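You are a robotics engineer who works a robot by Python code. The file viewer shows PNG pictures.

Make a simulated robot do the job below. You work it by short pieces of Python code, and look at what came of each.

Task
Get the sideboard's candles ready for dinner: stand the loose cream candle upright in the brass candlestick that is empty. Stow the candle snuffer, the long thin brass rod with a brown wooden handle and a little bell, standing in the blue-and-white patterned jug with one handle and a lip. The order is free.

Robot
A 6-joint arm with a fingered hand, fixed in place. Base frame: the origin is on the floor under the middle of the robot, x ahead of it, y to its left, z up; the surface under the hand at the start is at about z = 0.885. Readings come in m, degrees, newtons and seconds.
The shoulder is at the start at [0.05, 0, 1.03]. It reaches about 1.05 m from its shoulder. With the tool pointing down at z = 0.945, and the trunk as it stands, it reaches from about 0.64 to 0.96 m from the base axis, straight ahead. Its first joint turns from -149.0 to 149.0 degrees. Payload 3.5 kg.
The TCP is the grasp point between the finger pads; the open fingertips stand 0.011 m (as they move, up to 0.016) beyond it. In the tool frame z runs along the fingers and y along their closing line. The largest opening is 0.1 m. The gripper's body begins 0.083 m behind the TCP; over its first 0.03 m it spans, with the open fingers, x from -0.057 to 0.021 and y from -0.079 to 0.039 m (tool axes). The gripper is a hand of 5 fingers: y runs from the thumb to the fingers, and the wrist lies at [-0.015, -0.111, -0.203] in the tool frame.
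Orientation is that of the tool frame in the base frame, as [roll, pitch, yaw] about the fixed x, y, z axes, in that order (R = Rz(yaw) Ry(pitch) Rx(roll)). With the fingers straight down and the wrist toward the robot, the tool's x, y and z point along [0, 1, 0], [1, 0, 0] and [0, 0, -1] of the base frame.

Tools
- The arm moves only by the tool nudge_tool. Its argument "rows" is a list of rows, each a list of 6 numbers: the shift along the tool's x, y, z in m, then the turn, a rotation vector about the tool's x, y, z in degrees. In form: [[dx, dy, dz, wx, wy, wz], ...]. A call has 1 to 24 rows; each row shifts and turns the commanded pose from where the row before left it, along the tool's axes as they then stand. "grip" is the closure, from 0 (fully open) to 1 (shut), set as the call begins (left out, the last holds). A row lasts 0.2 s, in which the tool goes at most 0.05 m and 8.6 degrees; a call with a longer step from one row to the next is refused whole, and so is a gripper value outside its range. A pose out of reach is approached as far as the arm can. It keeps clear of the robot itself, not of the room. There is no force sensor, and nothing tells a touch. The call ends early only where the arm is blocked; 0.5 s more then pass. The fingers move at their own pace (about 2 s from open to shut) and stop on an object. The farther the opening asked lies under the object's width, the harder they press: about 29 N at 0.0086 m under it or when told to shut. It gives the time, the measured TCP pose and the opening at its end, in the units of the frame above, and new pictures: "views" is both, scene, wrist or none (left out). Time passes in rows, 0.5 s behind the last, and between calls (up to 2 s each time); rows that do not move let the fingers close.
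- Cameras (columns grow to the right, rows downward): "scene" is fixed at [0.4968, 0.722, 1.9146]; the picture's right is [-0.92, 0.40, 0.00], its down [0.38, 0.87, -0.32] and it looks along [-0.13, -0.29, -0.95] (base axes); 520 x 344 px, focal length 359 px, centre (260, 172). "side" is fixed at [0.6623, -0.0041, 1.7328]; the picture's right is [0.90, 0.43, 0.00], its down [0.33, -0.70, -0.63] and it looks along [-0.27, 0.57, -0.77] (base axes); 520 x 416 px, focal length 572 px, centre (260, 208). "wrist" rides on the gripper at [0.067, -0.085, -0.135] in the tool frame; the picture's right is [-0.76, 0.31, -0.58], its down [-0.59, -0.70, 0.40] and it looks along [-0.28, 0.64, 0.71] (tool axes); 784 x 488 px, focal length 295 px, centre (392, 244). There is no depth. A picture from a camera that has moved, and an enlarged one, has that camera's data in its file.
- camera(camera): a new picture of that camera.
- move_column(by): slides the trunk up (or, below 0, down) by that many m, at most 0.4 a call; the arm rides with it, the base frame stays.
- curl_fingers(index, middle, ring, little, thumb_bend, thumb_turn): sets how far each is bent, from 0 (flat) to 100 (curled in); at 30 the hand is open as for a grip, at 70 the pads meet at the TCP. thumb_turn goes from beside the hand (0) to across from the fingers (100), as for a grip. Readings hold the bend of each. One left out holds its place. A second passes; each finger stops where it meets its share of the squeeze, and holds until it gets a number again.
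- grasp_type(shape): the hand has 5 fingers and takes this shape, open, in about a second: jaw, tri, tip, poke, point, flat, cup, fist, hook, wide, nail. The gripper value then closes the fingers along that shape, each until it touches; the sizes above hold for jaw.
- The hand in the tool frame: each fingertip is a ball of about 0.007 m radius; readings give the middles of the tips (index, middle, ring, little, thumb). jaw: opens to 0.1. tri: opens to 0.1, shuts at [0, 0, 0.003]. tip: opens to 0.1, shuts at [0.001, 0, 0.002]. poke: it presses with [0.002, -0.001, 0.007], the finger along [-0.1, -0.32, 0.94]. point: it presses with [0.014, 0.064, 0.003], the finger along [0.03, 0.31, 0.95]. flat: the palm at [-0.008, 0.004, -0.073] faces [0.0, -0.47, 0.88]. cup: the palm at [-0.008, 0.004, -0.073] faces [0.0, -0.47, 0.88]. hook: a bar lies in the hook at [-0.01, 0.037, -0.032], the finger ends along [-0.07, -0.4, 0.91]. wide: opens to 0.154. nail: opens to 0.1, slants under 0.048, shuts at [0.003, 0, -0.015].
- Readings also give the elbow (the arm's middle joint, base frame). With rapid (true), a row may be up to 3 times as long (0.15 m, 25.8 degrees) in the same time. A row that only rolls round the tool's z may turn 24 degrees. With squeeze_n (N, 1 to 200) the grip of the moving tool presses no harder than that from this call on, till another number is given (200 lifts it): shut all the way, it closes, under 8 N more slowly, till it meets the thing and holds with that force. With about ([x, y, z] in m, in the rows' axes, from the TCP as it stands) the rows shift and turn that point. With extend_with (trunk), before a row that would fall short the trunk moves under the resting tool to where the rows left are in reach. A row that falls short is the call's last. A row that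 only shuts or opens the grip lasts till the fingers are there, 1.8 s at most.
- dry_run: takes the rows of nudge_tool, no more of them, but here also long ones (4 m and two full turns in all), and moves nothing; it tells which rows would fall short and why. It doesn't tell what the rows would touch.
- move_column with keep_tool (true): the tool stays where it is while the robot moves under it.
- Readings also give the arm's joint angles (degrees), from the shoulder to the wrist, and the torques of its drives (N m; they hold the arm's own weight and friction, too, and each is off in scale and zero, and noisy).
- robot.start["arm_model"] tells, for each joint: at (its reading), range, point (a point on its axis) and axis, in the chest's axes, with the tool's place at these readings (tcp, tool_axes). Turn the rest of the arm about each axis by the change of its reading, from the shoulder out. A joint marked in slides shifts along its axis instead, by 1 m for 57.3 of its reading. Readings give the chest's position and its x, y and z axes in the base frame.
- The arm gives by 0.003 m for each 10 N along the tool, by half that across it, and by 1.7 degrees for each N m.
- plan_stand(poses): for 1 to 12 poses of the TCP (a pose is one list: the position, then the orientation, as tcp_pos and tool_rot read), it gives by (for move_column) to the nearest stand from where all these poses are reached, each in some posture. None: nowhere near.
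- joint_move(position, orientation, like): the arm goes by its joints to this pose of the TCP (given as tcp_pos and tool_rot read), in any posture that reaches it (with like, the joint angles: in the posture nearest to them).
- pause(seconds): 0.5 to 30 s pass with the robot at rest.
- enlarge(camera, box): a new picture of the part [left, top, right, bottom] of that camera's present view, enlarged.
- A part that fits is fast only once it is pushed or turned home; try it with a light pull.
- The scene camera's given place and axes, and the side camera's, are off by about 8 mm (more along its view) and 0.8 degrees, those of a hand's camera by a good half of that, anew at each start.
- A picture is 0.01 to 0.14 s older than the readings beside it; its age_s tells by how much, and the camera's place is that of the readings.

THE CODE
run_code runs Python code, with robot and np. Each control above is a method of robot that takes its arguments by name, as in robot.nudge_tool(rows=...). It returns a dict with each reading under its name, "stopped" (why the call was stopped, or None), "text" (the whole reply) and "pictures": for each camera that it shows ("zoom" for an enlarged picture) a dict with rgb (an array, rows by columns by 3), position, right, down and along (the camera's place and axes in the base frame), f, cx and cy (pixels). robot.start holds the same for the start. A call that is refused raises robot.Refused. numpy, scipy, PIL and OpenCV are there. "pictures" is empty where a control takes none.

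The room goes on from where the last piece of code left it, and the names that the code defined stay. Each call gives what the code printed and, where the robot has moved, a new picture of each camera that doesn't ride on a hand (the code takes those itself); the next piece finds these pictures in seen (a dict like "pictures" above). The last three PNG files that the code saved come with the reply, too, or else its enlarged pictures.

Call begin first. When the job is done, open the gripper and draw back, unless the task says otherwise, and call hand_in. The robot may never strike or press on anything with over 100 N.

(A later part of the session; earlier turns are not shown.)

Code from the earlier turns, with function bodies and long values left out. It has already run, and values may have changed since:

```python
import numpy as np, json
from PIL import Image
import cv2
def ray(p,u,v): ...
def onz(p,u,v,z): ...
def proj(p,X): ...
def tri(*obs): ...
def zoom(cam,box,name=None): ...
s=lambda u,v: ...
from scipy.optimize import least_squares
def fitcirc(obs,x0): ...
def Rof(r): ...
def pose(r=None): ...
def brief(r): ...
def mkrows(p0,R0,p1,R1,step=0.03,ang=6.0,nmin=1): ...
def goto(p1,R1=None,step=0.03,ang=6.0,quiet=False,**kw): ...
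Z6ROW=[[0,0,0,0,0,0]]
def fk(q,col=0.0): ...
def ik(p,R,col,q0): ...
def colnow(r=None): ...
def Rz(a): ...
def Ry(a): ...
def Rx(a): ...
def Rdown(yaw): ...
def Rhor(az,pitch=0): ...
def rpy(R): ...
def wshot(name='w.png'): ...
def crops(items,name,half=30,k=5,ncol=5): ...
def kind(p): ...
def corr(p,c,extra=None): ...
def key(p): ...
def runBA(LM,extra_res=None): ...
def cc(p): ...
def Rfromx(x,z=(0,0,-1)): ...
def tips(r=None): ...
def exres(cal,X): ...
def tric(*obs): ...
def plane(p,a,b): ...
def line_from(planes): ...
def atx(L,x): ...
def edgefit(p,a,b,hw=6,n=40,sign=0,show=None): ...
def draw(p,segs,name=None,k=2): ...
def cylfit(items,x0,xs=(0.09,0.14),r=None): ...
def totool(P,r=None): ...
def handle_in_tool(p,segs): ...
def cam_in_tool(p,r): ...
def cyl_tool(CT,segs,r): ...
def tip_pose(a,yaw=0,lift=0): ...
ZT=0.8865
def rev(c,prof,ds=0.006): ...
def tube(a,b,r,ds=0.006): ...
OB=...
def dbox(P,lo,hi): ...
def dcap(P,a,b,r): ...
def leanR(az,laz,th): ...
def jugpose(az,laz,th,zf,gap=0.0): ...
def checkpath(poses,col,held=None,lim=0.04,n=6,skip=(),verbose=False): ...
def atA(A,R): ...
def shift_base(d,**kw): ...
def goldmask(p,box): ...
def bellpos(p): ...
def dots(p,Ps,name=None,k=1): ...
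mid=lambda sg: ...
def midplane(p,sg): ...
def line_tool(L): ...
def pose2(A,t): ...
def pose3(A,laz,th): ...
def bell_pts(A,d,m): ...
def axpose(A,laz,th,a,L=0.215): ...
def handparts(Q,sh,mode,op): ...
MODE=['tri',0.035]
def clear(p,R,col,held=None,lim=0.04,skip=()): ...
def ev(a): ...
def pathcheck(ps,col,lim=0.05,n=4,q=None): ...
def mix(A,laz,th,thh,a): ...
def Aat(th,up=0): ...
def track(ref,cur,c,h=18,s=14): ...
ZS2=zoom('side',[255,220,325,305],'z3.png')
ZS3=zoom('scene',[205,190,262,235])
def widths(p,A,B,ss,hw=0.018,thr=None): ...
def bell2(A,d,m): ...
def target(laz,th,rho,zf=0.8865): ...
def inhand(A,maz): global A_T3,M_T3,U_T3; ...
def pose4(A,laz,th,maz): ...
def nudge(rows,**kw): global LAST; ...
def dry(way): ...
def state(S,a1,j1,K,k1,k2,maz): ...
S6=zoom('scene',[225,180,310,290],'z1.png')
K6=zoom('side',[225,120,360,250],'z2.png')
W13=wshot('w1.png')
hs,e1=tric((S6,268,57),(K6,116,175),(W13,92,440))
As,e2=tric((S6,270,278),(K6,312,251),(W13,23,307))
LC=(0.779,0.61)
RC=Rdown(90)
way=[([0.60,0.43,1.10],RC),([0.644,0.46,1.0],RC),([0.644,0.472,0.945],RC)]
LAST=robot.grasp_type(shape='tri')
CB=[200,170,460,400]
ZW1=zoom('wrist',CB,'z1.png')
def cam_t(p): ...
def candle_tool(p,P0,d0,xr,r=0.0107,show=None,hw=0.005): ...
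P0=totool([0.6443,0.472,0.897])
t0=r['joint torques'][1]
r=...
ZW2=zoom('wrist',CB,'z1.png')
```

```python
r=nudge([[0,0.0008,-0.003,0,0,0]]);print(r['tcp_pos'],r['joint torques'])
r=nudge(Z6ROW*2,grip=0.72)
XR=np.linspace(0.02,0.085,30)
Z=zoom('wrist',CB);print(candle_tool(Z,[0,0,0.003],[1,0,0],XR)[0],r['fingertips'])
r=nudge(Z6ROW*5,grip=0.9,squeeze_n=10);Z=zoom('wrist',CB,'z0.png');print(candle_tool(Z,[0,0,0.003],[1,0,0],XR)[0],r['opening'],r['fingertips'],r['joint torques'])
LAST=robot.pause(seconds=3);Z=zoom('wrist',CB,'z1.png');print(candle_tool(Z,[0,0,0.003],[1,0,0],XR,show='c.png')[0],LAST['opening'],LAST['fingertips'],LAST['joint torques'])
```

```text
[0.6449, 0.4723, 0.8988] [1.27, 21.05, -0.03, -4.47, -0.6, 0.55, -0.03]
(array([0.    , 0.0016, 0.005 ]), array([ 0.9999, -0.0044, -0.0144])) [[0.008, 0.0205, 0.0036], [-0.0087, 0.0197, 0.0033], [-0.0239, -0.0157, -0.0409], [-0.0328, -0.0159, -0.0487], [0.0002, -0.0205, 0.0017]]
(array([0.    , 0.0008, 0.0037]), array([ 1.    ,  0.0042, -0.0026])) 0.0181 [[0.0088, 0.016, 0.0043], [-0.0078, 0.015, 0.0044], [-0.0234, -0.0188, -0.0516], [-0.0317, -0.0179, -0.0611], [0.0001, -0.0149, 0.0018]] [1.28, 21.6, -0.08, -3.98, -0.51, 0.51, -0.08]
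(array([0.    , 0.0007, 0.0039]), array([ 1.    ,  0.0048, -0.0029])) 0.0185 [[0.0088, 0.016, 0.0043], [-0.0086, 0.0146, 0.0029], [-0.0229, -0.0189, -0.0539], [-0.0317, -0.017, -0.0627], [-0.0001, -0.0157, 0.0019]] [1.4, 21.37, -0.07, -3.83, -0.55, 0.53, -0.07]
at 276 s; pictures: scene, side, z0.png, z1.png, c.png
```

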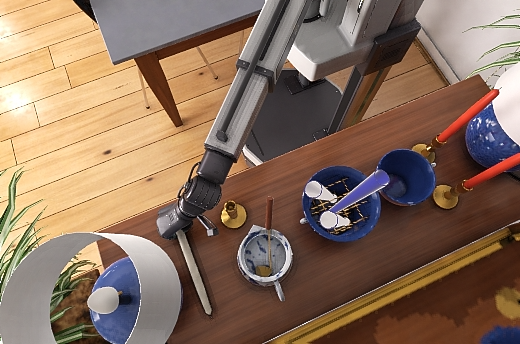

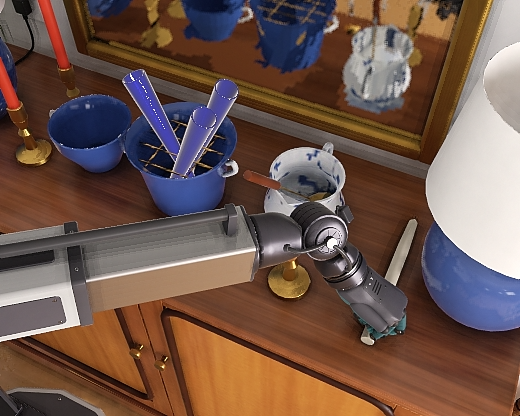

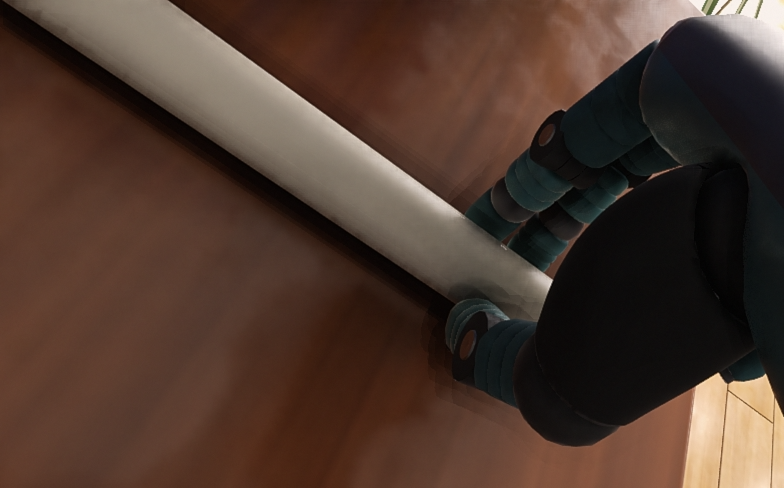

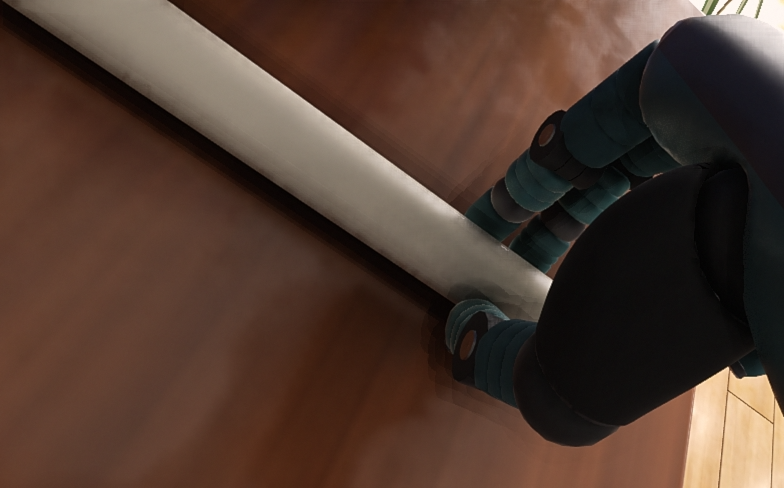

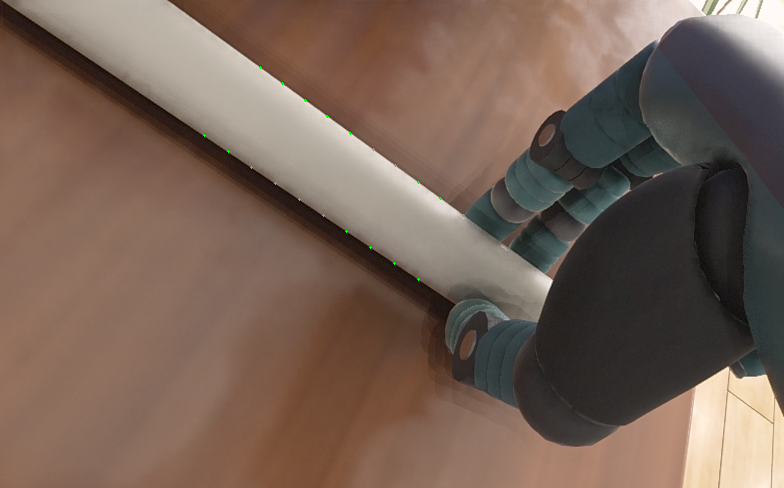

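```python
r=nudge([[-0.004,0,-0.001,0,0,0]]+[[-0.008,0,0,0,0,0]]*11);brief(r)
r=nudge([[0,0,0.001,0,0,0]])
Z=zoom('wrist',CB,'z1.png');print(candle_tool(Z,[0,0,0.003],[1,0,0],XR)[0],r['opening'],r['fingertips'],r['joint torques'])
for g in (0.8,0.74,0.6):
    r=nudge(Z6ROW*2,grip=g)
Z=zoom('wrist',CB,'z2.png');print(candle_tool(Z,[0,0,0.003],[1,0,0],XR)[0],r['opening'])
```

```text
t 278.9 pos [0.6459, 0.3806, 0.9004] rot [-179.9, -0.1, 90.1] open 0.0181 q [-36.9, 82.5, 0.0, 7.5, -26.2, -54.3, 47.0] trunk [-0.678, 0.032] stopped None
(array([0.    , 0.001 , 0.0037]), array([ 1., -0., -0.])) 0.0181 [[0.0088, 0.016, 0.0043], [-0.0086, 0.0146, 0.0029], [-0.0229, -0.0189, -0.0539], [-0.0317, -0.017, -0.0627], [-0.0001, -0.0157, 0.0019]] [1.76, 19.41, -0.08, -4.87, -0.52, 0.65, -0.05]
(array([0.    , 0.0027, 0.0037]), array([ 1.    , -0.0013, -0.0071])) 0.0393
at 282 s; pictures: scene, side, z1.png, z2.png
```

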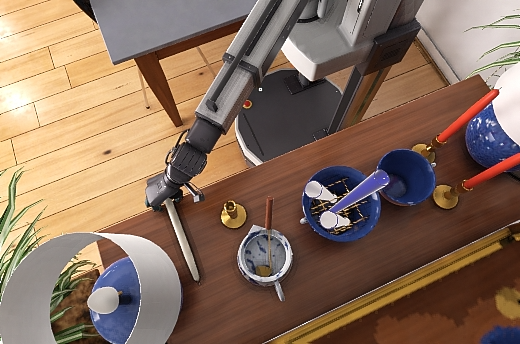

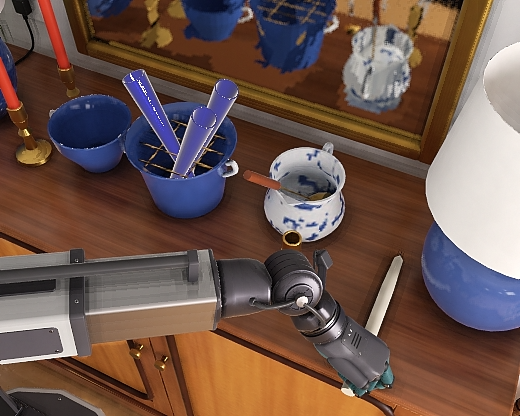

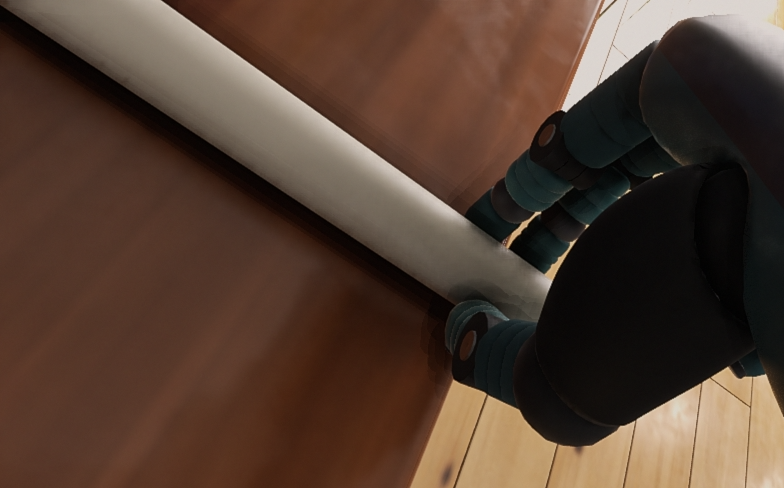

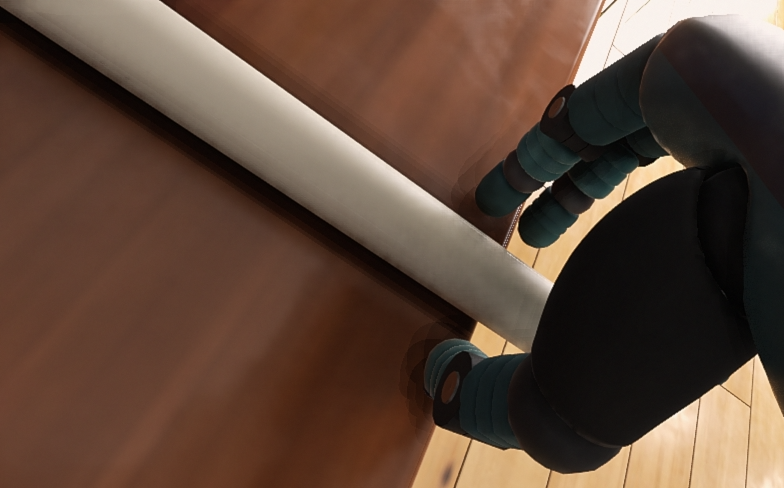

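```python
r=nudge([[0,0,-0.006,0,0,0]]+[[0.015,0,0,0,0,0]]*6+[[0,0,0,0,0,0],[0,0.0003,0.003,0,0,0],[0,0.0003,0.0028,0,0,0]]);brief(r);print(r['joint torques'])
r=nudge(Z6ROW*2,grip=0.72)
XR=np.linspace(0.02,0.065,30)
Z=zoom('wrist',CB,'z0.png');print(candle_tool(Z,[0,0,0.003],[1,0,0],XR)[0],r['fingertips'],r['joint torques'])
K9=zoom('side',[300,220,460,416],'z2.png')
```

```text
t 284.6 pos [0.6449, 0.472, 0.8992] rot [-179.9, 0.0, 90.0] open 0.0393 q [-43.2, 83.1, 0.0, 10.9, -29.0, -57.8, 53.3] trunk [-0.678, 0.032] stopped None
[1.06, 20.91, -0.07, -4.56, -0.51, 0.51, -0.03]
(array([0.    , 0.0017, 0.0057]), array([ 0.9998, -0.0103, -0.0198])) [[0.0093, 0.0208, 0.0037], [-0.0091, 0.0202, 0.0042], [-0.0237, -0.0172, -0.0412], [-0.0335, -0.0158, -0.0483], [0.0002, -0.0192, 0.002]] [1.43, 21.38, 0.0, -4.04, -0.52, 0.49, -0.07]
at 286 s; pictures: scene, side, z0.png, z2.png
```

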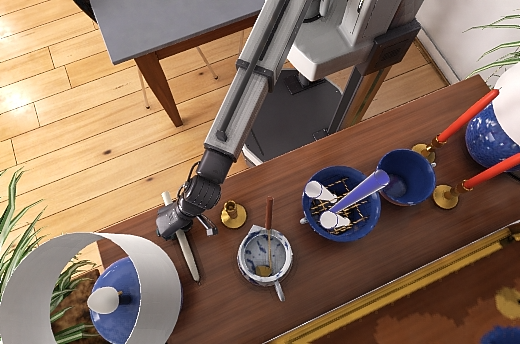

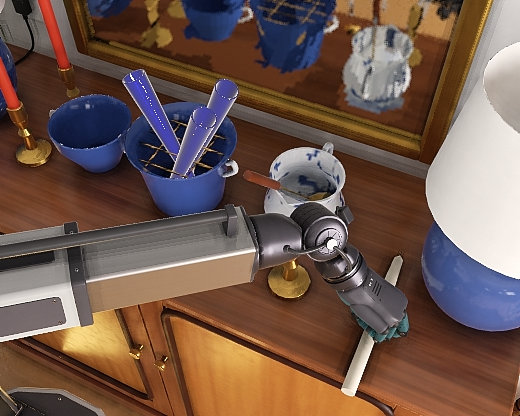

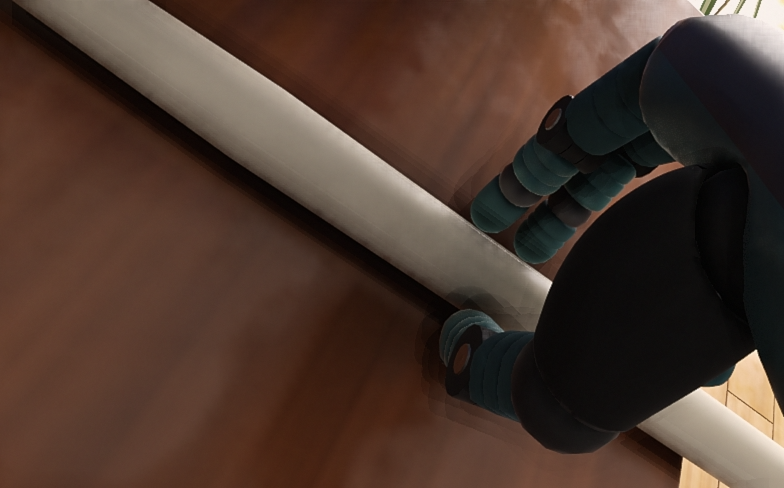

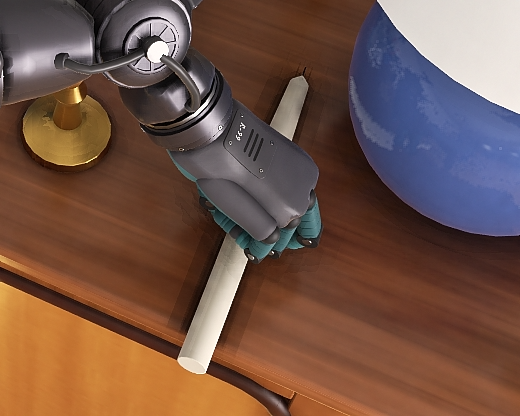

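```python
r=nudge(Z6ROW*5,grip=0.9,squeeze_n=10);LAST=robot.pause(seconds=2)
ZG0=zoom('wrist',CB,'z0.png');print(candle_tool(ZG0,[0,0,0.003],[1,0,0],XR)[0],LAST['opening'],LAST['fingertips'])
r=nudge([[0,0,-0.004,0,0,0]]*5);brief(r)
ZG1=zoom('wrist',CB,'z1.png');print(candle_tool(ZG1,[0,0,0.003],[1,0,0],XR)[0],LAST['opening'],LAST['fingertips'])
LAST=robot.pause(seconds=4)
ZG2=zoom('wrist',CB,'z2.png');print(candle_tool(ZG2,[0,0,0.003],[1,0,0],XR)[0],LAST['opening'],LAST['fingertips'])
W15=wshot('w1.png')
```

```text
(array([0.    , 0.0011, 0.0049]), array([ 0.9997,  0.0224, -0.0068])) 0.0153 [[0.0085, 0.0143, 0.0036], [-0.0092, 0.0142, 0.0045], [-0.0227, -0.0187, -0.0546], [-0.0323, -0.0175, -0.0624], [-0.0001, -0.0163, 0.0031]]
t 291.0 pos [0.646, 0.4702, 0.9191] rot [-179.9, 0.0, 90.0] open 0.0153 q [-43.1, 84.8, 0.0, 10.7, -28.5, -59.3, 52.2] trunk [-0.678, 0.032] stopped None
(array([ 0.    , -0.    ,  0.0038]), array([0.9998, 0.0162, 0.0148])) 0.0153 [[0.0085, 0.0143, 0.0036], [-0.0092, 0.0142, 0.0045], [-0.0227, -0.0187, -0.0546], [-0.0323, -0.0175, -0.0624], [-0.0001, -0.0163, 0.0031]]
(array([ 0.    , -0.0005,  0.0035]), array([ 0.9997, -0.0028,  0.0229])) 0.0153 [[0.0085, 0.0143, 0.0036], [-0.0092, 0.0142, 0.0045], [-0.0225, -0.0199, -0.0549], [-0.0323, -0.0168, -0.0632], [-0.0009, -0.0158, 0.003]]
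at 295 s; pictures: scene, side, z1.png, z2.png, w1.png
```

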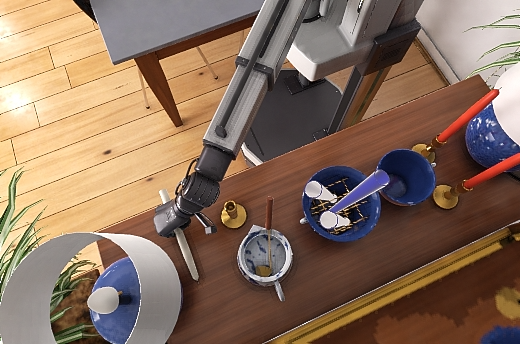

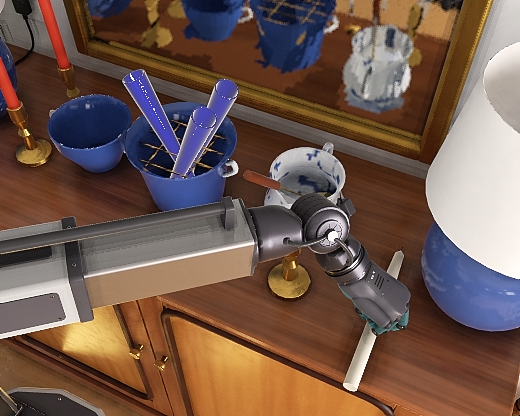

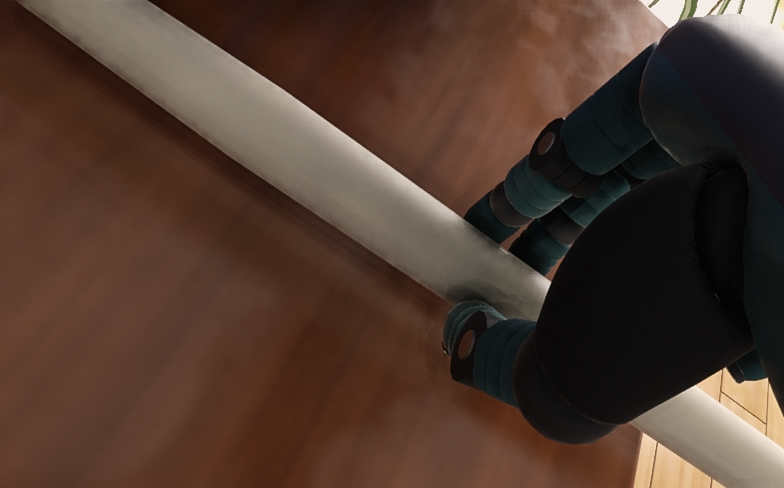

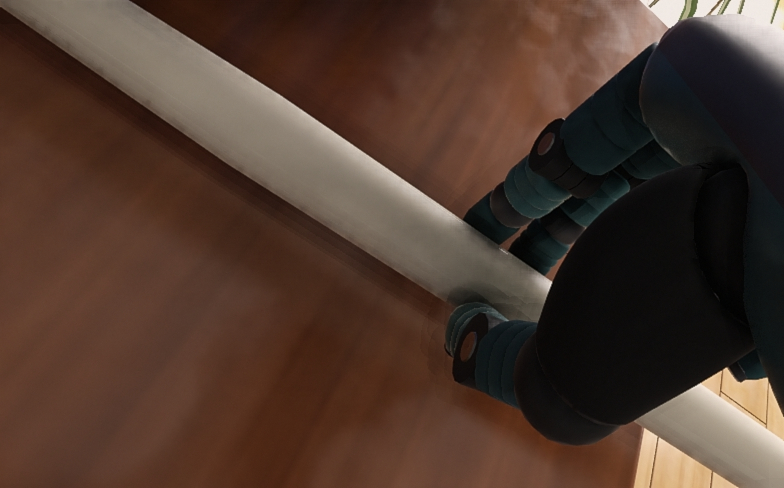

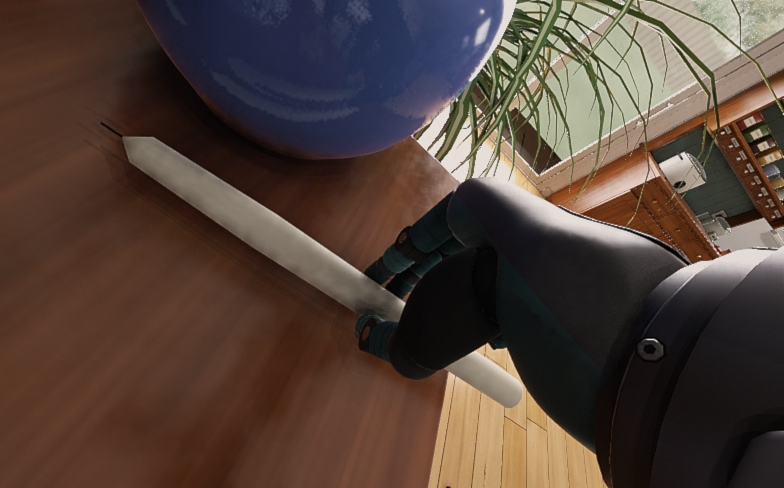

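```python
for i in range(4):
    LAST=robot.pause(seconds=3)
    Z=zoom('wrist',CB,'z2.png');print(candle_tool(Z,[0,0,0.003],[1,0,0],XR)[0],LAST['opening'],LAST['fingertips'][0],LAST['fingertips'][1],LAST['fingertips'][4])
```

```text
(array([ 0.    , -0.0002,  0.0042]), array([ 0.9998,  0.0184, -0.0111])) 0.0144 [0.0085, 0.0143, 0.0036] [-0.0092, 0.0142, 0.0045] [0.0009, -0.0156, 0.003]
(array([ 0.    , -0.0006,  0.0037]), array([0.9994, 0.0254, 0.0236])) 0.0151 [0.0085, 0.0143, 0.0036] [-0.0088, 0.0135, 0.0029] [0.0001, -0.0162, 0.003]
(array([ 0.    , -0.0006,  0.0035]), array([0.9996, 0.0072, 0.027 ])) 0.015 [0.0085, 0.0143, 0.0036] [-0.0091, 0.0141, 0.0036] [0.0001, -0.0162, 0.003]
(array([ 0.    , -0.0005,  0.0037]), array([ 1., -0., -0.])) 0.0144 [0.0085, 0.0143, 0.0036] [-0.0091, 0.0141, 0.0036] [0.0001, -0.0162, 0.003]
at 307 s; pictures: scene, side, z2.png
```

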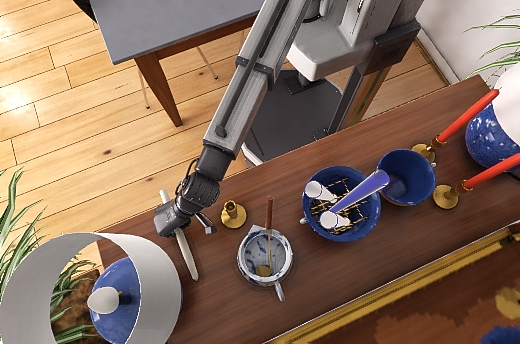

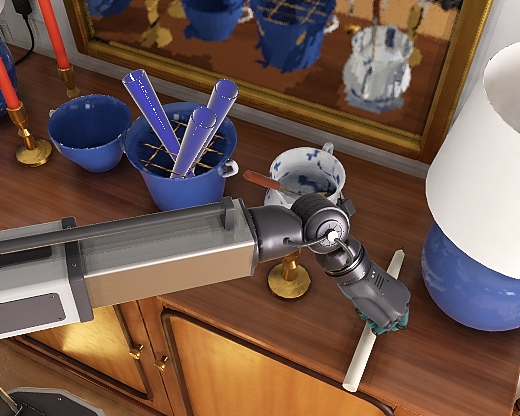

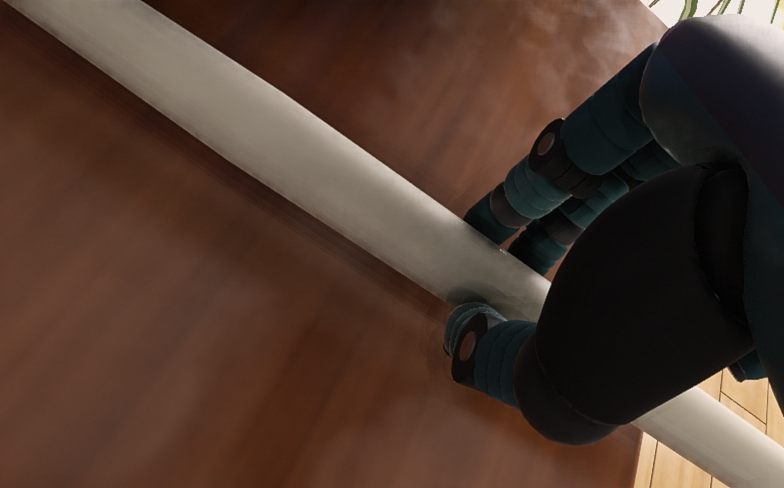

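```python
MODE[:]=['tri',0.018]
CH=[((-0.123,0,0.002),(0.15,0,0.002),0.011)]
way=[([0.62,0.455,0.98],RC),([0.595,0.45,1.04],RC),([0.585,0.45,1.06],Rx(45)@RC),([0.585,0.45,1.08],Rhor(95)),([0.57,0.45,1.165],Rhor(130))]
checkpath(way,colnow(),CH,0.05);dry(way)
for p_,R_ in way: goto(p_,R_,step=0.015,ang=3.5)
Z=zoom('wrist',CB,'z2.png');print(candle_tool(Z,[0,0,0.003],[1,0,0],XR)[0],LAST['opening'],LAST['fingertips'])
W16=wshot('w1.png')
```

```text
qmin [-45.1  76.7   0.    1.3 -28.3 -71.5 -25.5] qmax [-21.5  95.7   0.   10.4 112.  -25.9  52. ]
{'wrist-stick': 46, 'fing-lamp': 43, 'held-lamp': 24, 'fing-table': 30, 'thumb-table': 29, 'held-table': 30, 'palm-shade': 46, 'held-shade': 44}
13 every row is in reach

t 308.5 pos [0.62, 0.4553, 0.9818] rot [179.7, 0.0, 90.1] open 0.0133 q [-43.8, 90.1, 0.0, 8.8, -27.5, -64.1, 50.1] trunk [-0.678, 0.032] stopped None
t 309.8 pos [0.593, 0.4499, 1.039] rot [179.7, 0.0, 90.1] open 0.0134 q [-45.0, 95.5, 0.0, 7.7, -27.0, -69.5, 48.7] trunk [-0.678, 0.032] stopped None
t 312.8 pos [0.5865, 0.4518, 1.0588] rot [-179.9, -44.8, 89.9] open 0.0134 q [-34.7, 91.1, 0.0, 2.2, 11.7, -36.6, 44.8] trunk [-0.678, 0.032] stopped None
t 315.8 pos [0.586, 0.448, 1.0808] rot [-108.7, -89.7, 23.3] open 0.0146 q [-28.0, 76.9, 0.0, 2.0, 111.3, -32.3, -24.7] trunk [-0.678, 0.032] stopped None
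t 318.6 pos [0.5699, 0.4504, 1.1642] rot [114.1, -89.8, -164.0] open 0.0146 q [-21.4, 86.9, 0.0, 7.4, 91.1, -71.7, -3.6] trunk [-0.678, 0.032] stopped None
(array([0.    , 0.0007, 0.0041]), array([ 1.    ,  0.0094, -0.0033])) 0.0146 [[0.0085, 0.0143, 0.0036], [-0.0092, 0.0129, 0.0042], [-0.0225, -0.0199, -0.0549], [-0.0323, -0.0168, -0.0632], [-0.0005, -0.0154, 0.0029]]
at 319 s; pictures: scene, side, z2.png, w1.png
```

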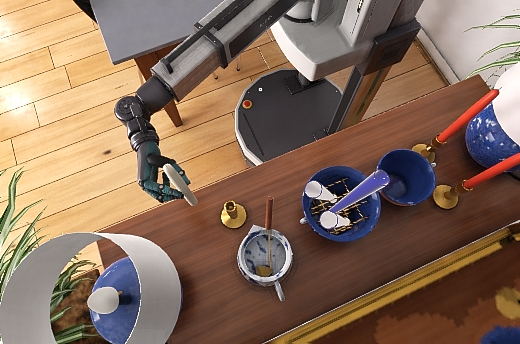

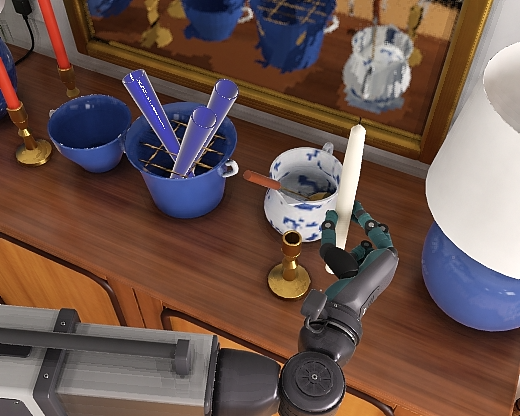

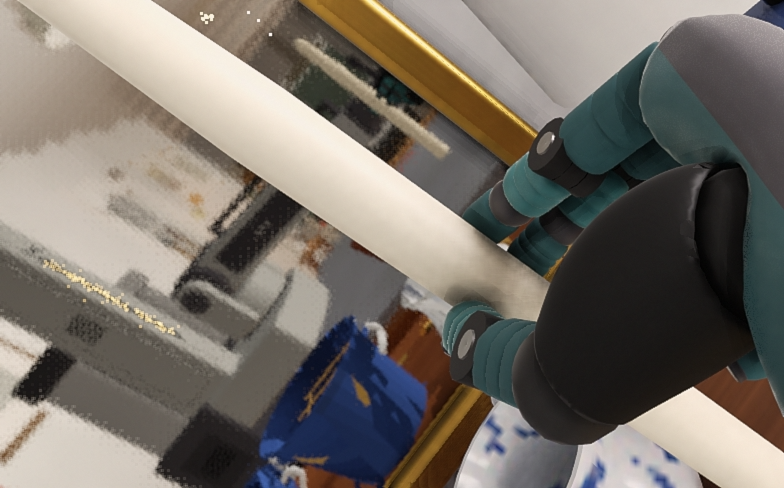

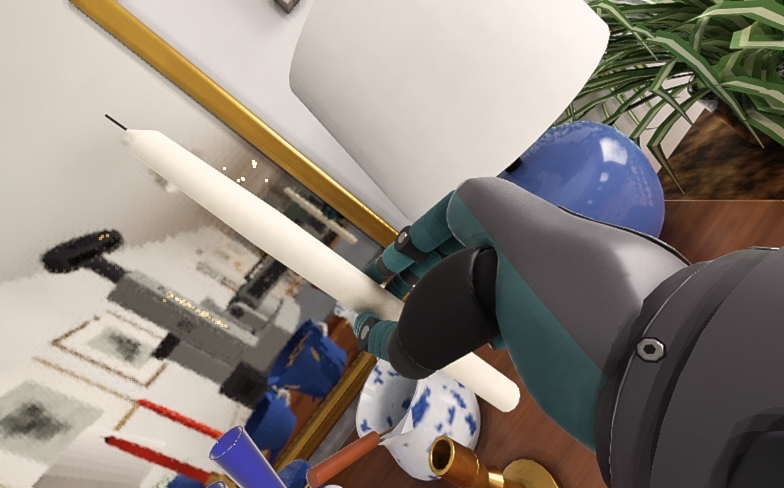

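```python
RP=Rhor(165)
way=[([0.53,0.48,1.165],Rhor(150)),(np.array([0.4857,0.491,1.16])-RP[:,2]*0.002,RP)]
checkpath(way,colnow(),CH,0.05);dry(way)
for p_,R_ in way: goto(p_,R_,step=0.012,ang=3.5)
WB=[440,350,590,475];SDB=[255,175,335,275];SCB=[200,170,270,235]
Zw=zoom('wrist',WB,'z1.png');Zd=zoom('side',SDB,'z2.png');Zc=zoom('scene',SCB,'z3.png')
```

```text
qmin [-28.6  86.9   0.    7.9  89.5 -99.4  -3.4] qmax [-22.   87.2   0.   12.   90.9 -74.5  -2.8]
{'held-stick': 13}
4 every row is in reach

t 320.4 pos [0.53, 0.4783, 1.1656] rot [81.3, -89.8, -111.2] open 0.0146 q [-25.0, 87.2, 0.0, 10.5, 90.4, -88.1, -3.1] trunk [-0.678, 0.032] stopped None
t 321.7 pos [0.4864, 0.4915, 1.1611] rot [13.8, -89.7, -28.7] open 0.0146 q [-28.6, 86.9, 0.0, 12.0, 89.8, -99.4, -3.1] trunk [-0.678, 0.032] stopped None
at 322 s; pictures: scene, side, z1.png, z2.png, z3.png
```

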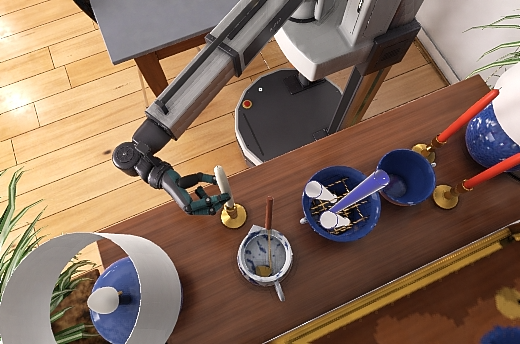

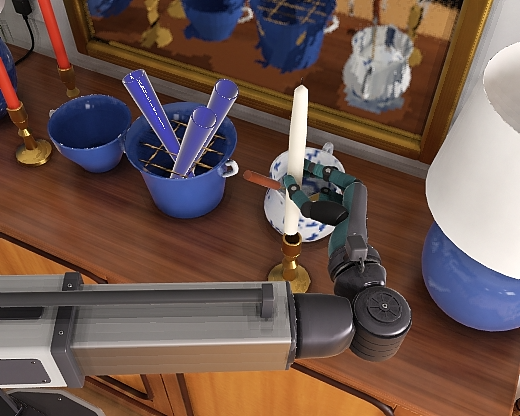

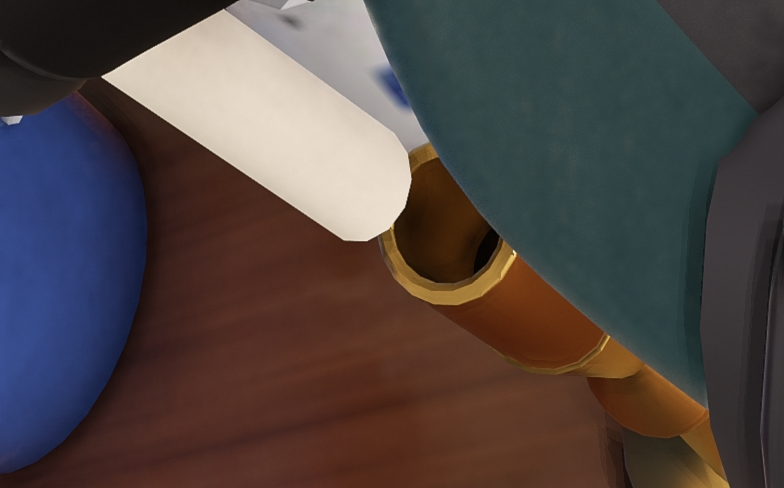

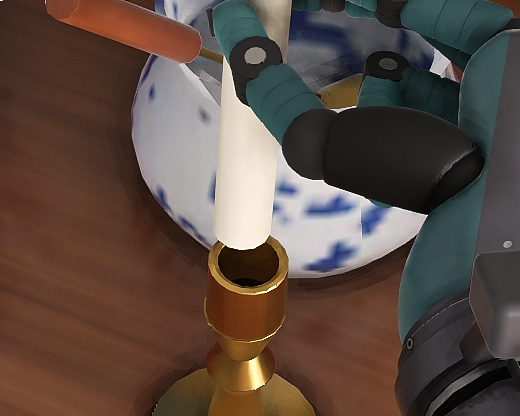

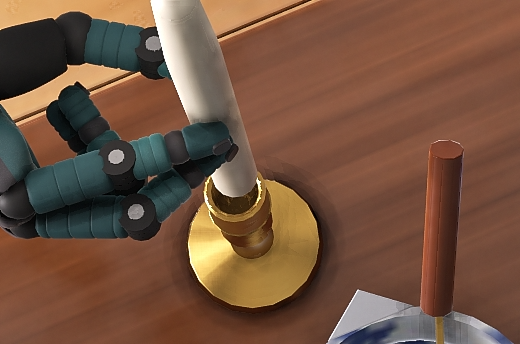

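```python
def edge_search(p,img,P,N,rng,sign):
    q=cc(p);out=[]
    for Pi,Ni in zip(P,N):
        o=np.linspace(-rng,rng,61);uv=proj(q,Pi+o[:,None]*Ni).astype(np.float32)
        if uv.min()<1 or uv[:,0].max()>img.shape[1]-2 or uv[:,1].max()>img.shape[0]-2: out.append(None);continue
        S=cv2.remap(img,uv[None,:,0],uv[None,:,1],cv2.INTER_CUBIC)[0];G=np.gradient(S,axis=0)
        if G.ndim>1: G=np.linalg.norm(G,axis=1)
        else: G=G*sign
        G=cv2.GaussianBlur(G[None].astype(np.float32),(0,0),1.0)[0];k=G.argmax()
        px=np.linalg.norm(uv[1]-uv[0])
        out.append(uv[k] if (0<k<60 and G[k]/px>5) else None)
    return out
def ringfit(p,c,r,angs,rng,img,sign,z=None,it=3):
    """centre of a horizontal ring at given height as seen by one camera"""
    c=np.array(c,float)
    for _ in range(it):
        N=np.array([ev(a) for a in angs]);uv=[u for u in edge_search(p,img,c+N*r,N,rng,sign) if u is not None]
        X=np.array([onz(cc(p),*u,c[2]) for u in uv])
        s_=least_squares(lambda x:(np.linalg.norm(X[:,:2]-x,axis=1)-r)*1000,c[:2],loss='cauchy',f_scale=0.2);c[:2]=s_.x;rng=max(rng*0.6,0.0008)
    return c,np.array(uv),np.median(np.abs(s_.fun))
def blur(a,s=0.7): return cv2.GaussianBlur(a.astype(np.float32),(0,0),s)
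ZSK=1.0150
cS={}
for nm,p in (('side',ZS2),('scene',ZS3)):
    cS[nm],uv,e=ringfit(p,[0.4855,0.491,ZSK],0.0116,np.arange(0,360,10),0.002,blur(p['rgb'][...,0]),1);print(nm,cS[nm],e,len(uv))
def camaz(p,P): d=np.array(p['position'])-P;return np.degrees(np.arctan2(d[1],d[0]))
def sock_wrist(p,c0,arc=(-120,30)):
    a=camaz(p,c0);return ringfit(p,c0,0.0116,a+np.arange(arc[0],arc[1],5),0.002,blur(p['rgb'][...,0],1.2),1)
c0=onz(cc(Zw),452,222,ZSK);print(c0)
cW,uvW,e=sock_wrist(Zw,c0);print(cW,e,len(uvW))
Bc,eb=tric((Zw,356,180),(Zd,243,225),(Zc,237,176));print(Bc,eb)
ZT1=zoom('side',[260,70,340,170],'z0.png');ZT2=zoom('scene',[195,150,255,200],'z0.png')
def mark(p,uvs,k=1):
    im=cv2.resize(p['rgb'],None,fx=k,fy=k,interpolation=cv2.INTER_CUBIC)
    for u in uvs: cv2.circle(im,(int(round((u[0]+.5)*k-.5)),int(round((u[1]+.5)*k-.5))),1,(255,0,0),-1)
    return im
Image.fromarray(mark(Zw,uvW,2)).save('c.png');Image.fromarray(ZT1['rgb']).save('z1.png');Image.fromarray(ZT2['rgb']).save('z2.png')
```

```text
side [0.4853 0.4911 1.015 ] 0.19170561684523843 36
scene [0.4853 0.4918 1.015 ] 0.16885519321430986 36
[0.4881 0.4899 1.015 ]
[0.4874 0.4906 1.015 ] 0.1645193148228502 28
[0.4821 0.4909 1.0356] [0.0004, 0.0004, 0.0003]
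at 322 s; pictures: c.png, z1.png, z2.png
```

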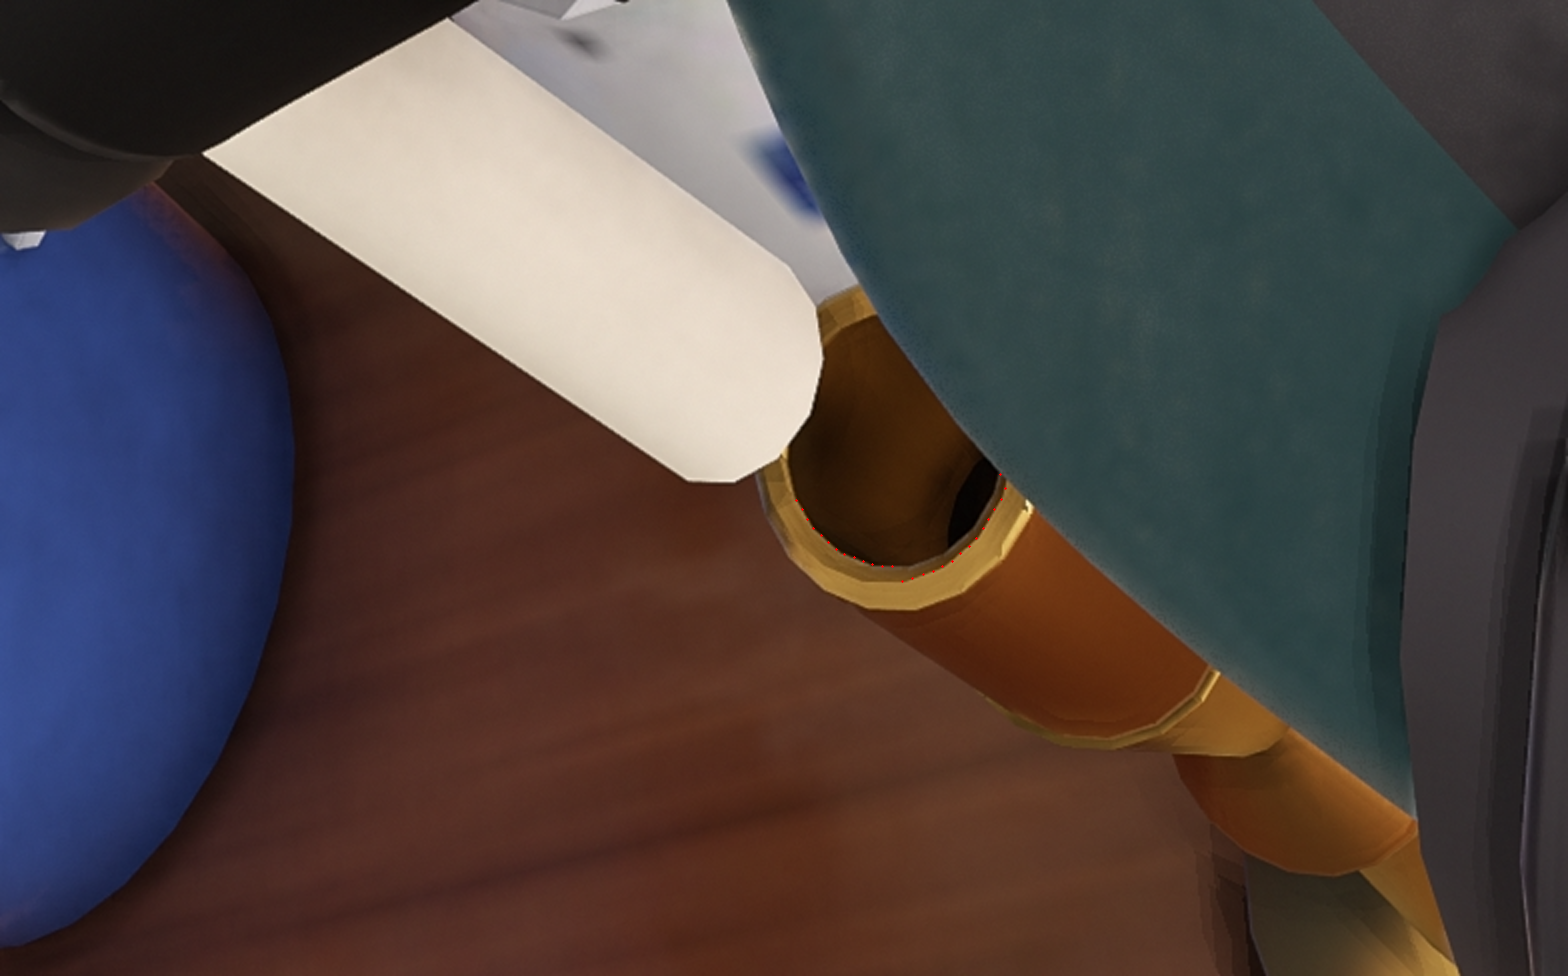

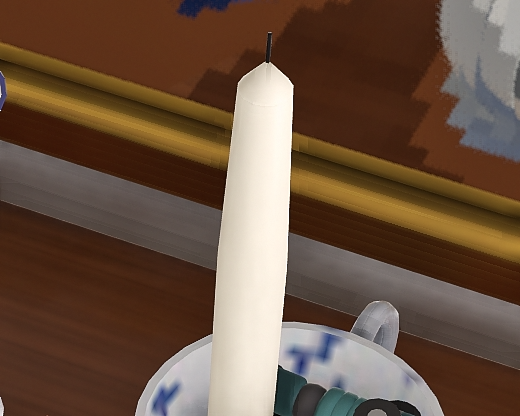

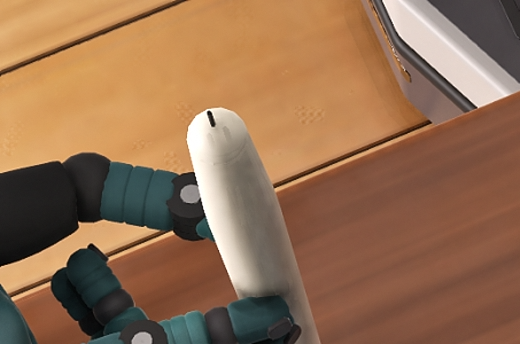

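```python
RCAN=0.0106
def butt_fit(views,B0,u,it=3,rng=0.002):
    """views: list of (picture, socket centre as that camera sees it, arc); returns foot minus socket centre"""
    d=np.array(B0,float);allp=[]
    a1=np.cross(u,[0,1,0]);a1/=np.linalg.norm(a1);a2=np.cross(u,a1)
    for k in range(it):
        obs=[];allp=[]
        for p,c,arc,sides in views:
            B=c+d;img=blur(p['rgb'].astype(np.float32)@np.array([0.1,0.3,0.6]),0.8);a=camaz(cc(p),B)
            N=np.array([ev(a+t) for t in np.arange(arc[0],arc[1]+1,6)]);N=N-np.outer(N@u,u)
            uv=[x for x in edge_search(p,img,B+N*RCAN,N,rng,-1) if x is not None]
            obs+=[('arc',c,ray(cc(p),*x)) for x in uv]
            n=np.cross(u,cc(p)['position']-B);n/=np.linalg.norm(n);uv2=[]
            for sg_ in sides:
                P=np.array([B+u*h+sg_*n*RCAN for h in np.arange(0.002,0.022,0.002)])
                uv2+=[x for x in edge_search(p,img,P,[sg_*n]*len(P),rng,-1) if x is not None]
            obs+=[('side',c,ray(cc(p),*x)) for x in uv2];allp.append(uv+uv2)
        def res(x):
            out=[]
            for t,c,(o,dd) in obs:
                B=c+x[:3]
                if t=='arc': X=o+dd*((B-o)@u)/(dd@u);out.append(np.linalg.norm(X-B)-x[3])
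                else: nn=np.cross(dd,u);nn/=np.linalg.norm(nn);out.append(abs(nn@(B-o))-x[3])
            return np.r_[np.array(out)*1000,(x[3]-RCAN)*5000]
        s_=least_squares(res,np.r_[d,RCAN],loss='cauchy',f_scale=0.2,x_scale=0.001);d=s_.x[:3];rng=max(rng*0.6,0.0008)
    return d,allp,np.median(np.abs(s_.fun)),s_.x[3]
Tw,et=tric((ZT1,269,63),(ZT2,213,126));print(Tw,et)
U=(Tw-Bc)/np.linalg.norm(Tw-Bc);print(U,np.linalg.norm(Tw-Bc))
views=[(Zw,cW,(-80,80),(1,-1)),(Zd,cS['side'],(-80,80),(1,-1)),(Zc,cS['scene'],(-70,70),(1,-1))]
D,allp,e,rr=butt_fit(views,Bc-[0.4855,0.491,ZSK],U);print(D*1000,e,rr)
for i in range(3): print(butt_fit([v for j,v in enumerate(views) if j!=i],D,U,rng=0.001)[0]*1000)
def montage(views,allp,name='c.png',half=110):
    t=[]
    for (p,c,_,_),uv in zip(views,allp):
        k=2 if p['rgb'].shape[1]>600 else 4;h=half*2;x,y=(proj(cc(p),c+[0,0,0.008])*k).astype(int)
        im=np.pad(mark(p,uv,k),((h,h),(h,h),(0,0)));t.append(im[y:y+2*h,x:x+2*h])
    Image.fromarray(np.hstack(t)).save(name)
montage(views,allp)
```

```text
[0.4827 0.4939 1.3095] [0.0004, 0.0004]
[0.0022 0.011  0.9999] 0.27391708599501424
[-2.8424 -1.5268 22.472 ] 0.13856669868589788 0.010561620621861464
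[-2.9477 -1.6138 22.2482]
[-2.7279 -1.5485 22.7465]
[-3.3294 -1.0263 21.6338]
at 322 s; pictures: c.png
```

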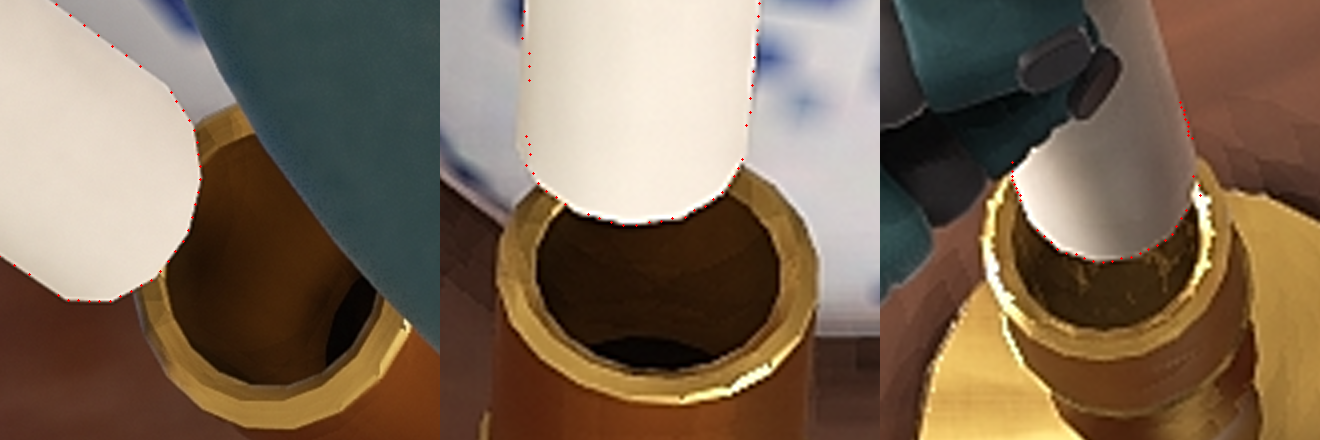

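```python
SKc=np.array([0.4853,0.4914,ZSK])
def move_foot(d,rv=(0,0,0),n=1):
    p,R=pose();ab=totool(SKc+D)
    return nudge([[*map(float,R.T@np.array(d,float)/n),*map(float,R.T@np.array(rv,float)/n)]]*n,about=[float(a) for a in ab])
WB=[455,360,565,450];SDB=[267,212,317,262];SCB=[207,187,257,227]
def measure(Dg,show='c.png'):
    global cW,D,views
    Zw=zoom('wrist',WB);Zd=zoom('side',SDB);Zc=zoom('scene',SCB)
    cW,uvW,e1=sock_wrist(Zw,cW,(-100,30))
    cd,uvd,e2=ringfit(Zd,cS['side'],0.0116,camaz(Zd,SKc)+np.arange(-80,81,8),0.001,blur(Zd['rgb'][...,0]),1)
    views=[(Zw,cW,(-80,80),(1,-1)),(Zd,cS['side'],(-70,70),()),(Zc,cS['scene'],(-70,70),())]
    D,allp,e,rr=butt_fit(views,Dg,U,rng=0.002,it=4)
    print('foot mm',(D*1000).round(2),'res',round(e,2),'sockW',cW,'stick moved',((cd-cS['side'])*1000).round(1))
    montage(views,allp,show);return D
r=move_foot([0.0028,0.0015,-0.017],(0.8,-0.1,0),n=4);brief(r);U=np.array([0,0,1.])
measure([0,0,0.0055])
LAST=robot.pause(seconds=1);measure(D)
LAST=robot.pause(seconds=1);measure(D);print(LAST['opening'],LAST['fingertips'])
```

```text
t 323.5 pos [0.4876, 0.4912, 1.1443] rot [85.8, -89.4, -101.1] open 0.0146 q [-28.5, 85.5, 0.0, 12.1, 89.7, -99.4, -4.9] trunk [-0.678, 0.032] stopped None
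foot mm [0.23 0.34 4.84] res 0.08 sockW [0.4852 0.4904 1.015 ] stick moved [-0.5 -0.7  0. ]
foot mm [0.02 0.85 5.45] res 0.1 sockW [0.4859 0.4906 1.015 ] stick moved [-0.   0.4  0. ]
foot mm [0.04 0.82 5.51] res 0.1 sockW [0.4859 0.4907 1.015 ] stick moved [-0.   0.3  0. ]
0.0135 [[0.0085, 0.0143, 0.0036], [-0.0092, 0.0129, 0.0042], [-0.0225, -0.0199, -0.0549], [-0.0323, -0.0168, -0.0632], [-0.0004, -0.0167, 0.0028]]
at 326 s; pictures: scene, side, c.png
```

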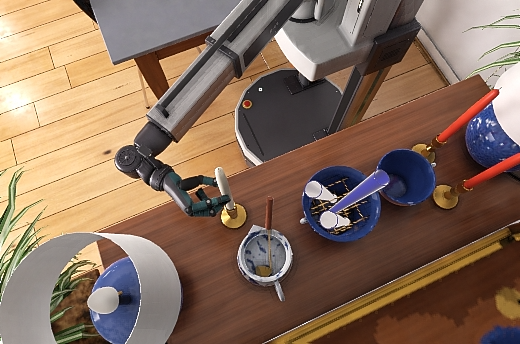

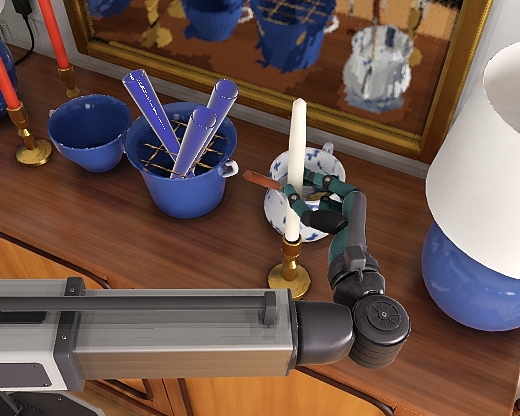

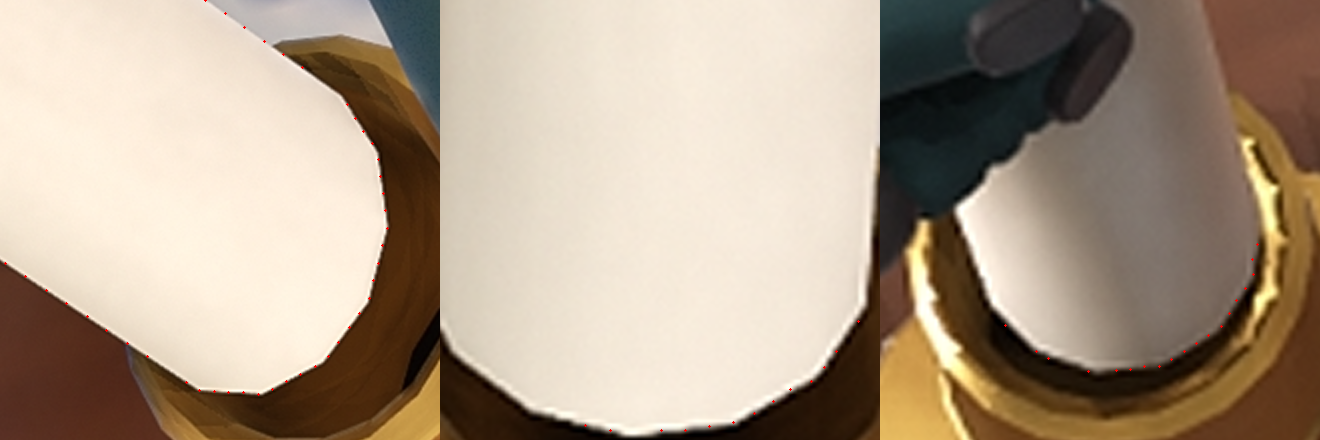

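```python
def montage(views,allp,name='c.png'):
    t=[]
    for (p,c,_,_),uv in zip(views,allp):
        im=mark(p,uv,1);t.append(cv2.resize(im,(int(im.shape[1]*416/im.shape[0]),416)))
    Image.fromarray(np.hstack(t)).save(name)
r=move_foot([-D[0],-D[1],-0.004]);LAST=robot.pause(seconds=0.5);measure([0,0,0.0015]);print(LAST['joint torques'])
if np.hypot(D[0],D[1])>0.0004:
    r=move_foot([-D[0],-D[1],0]);LAST=robot.pause(seconds=0.5);measure([0,0,D[2]]);print(LAST['joint torques'])
if np.hypot(D[0],D[1])<0.0006:
    t0=LAST['joint torques'][1]
    for i in range(3):
        r=move_foot([0,0,-0.0018]);print(r['tcp_pos'],r['joint torques'])
        if r['joint torques'][1]<t0-1.8: break
Zw=zoom('wrist',WB,'z1.png');Zd=zoom('side',SDB,'z2.png')
```

```text
foot mm [0.75 0.31 1.86] res 0.09 sockW [0.4863 0.491  1.015 ] stick moved [-0.8 -0.7  0. ]
[1.32, 21.68, -0.04, -2.41, 1.35, -0.11, -0.12]
foot mm [-0.45  0.46  1.43] res 0.11 sockW [0.485  0.4907 1.015 ] stick moved [-0.6 -0.7  0. ]
[1.34, 21.86, -0.06, -2.28, 1.36, -0.11, -0.11]
at 328 s; pictures: scene, side, c.png, z1.png, z2.png
```

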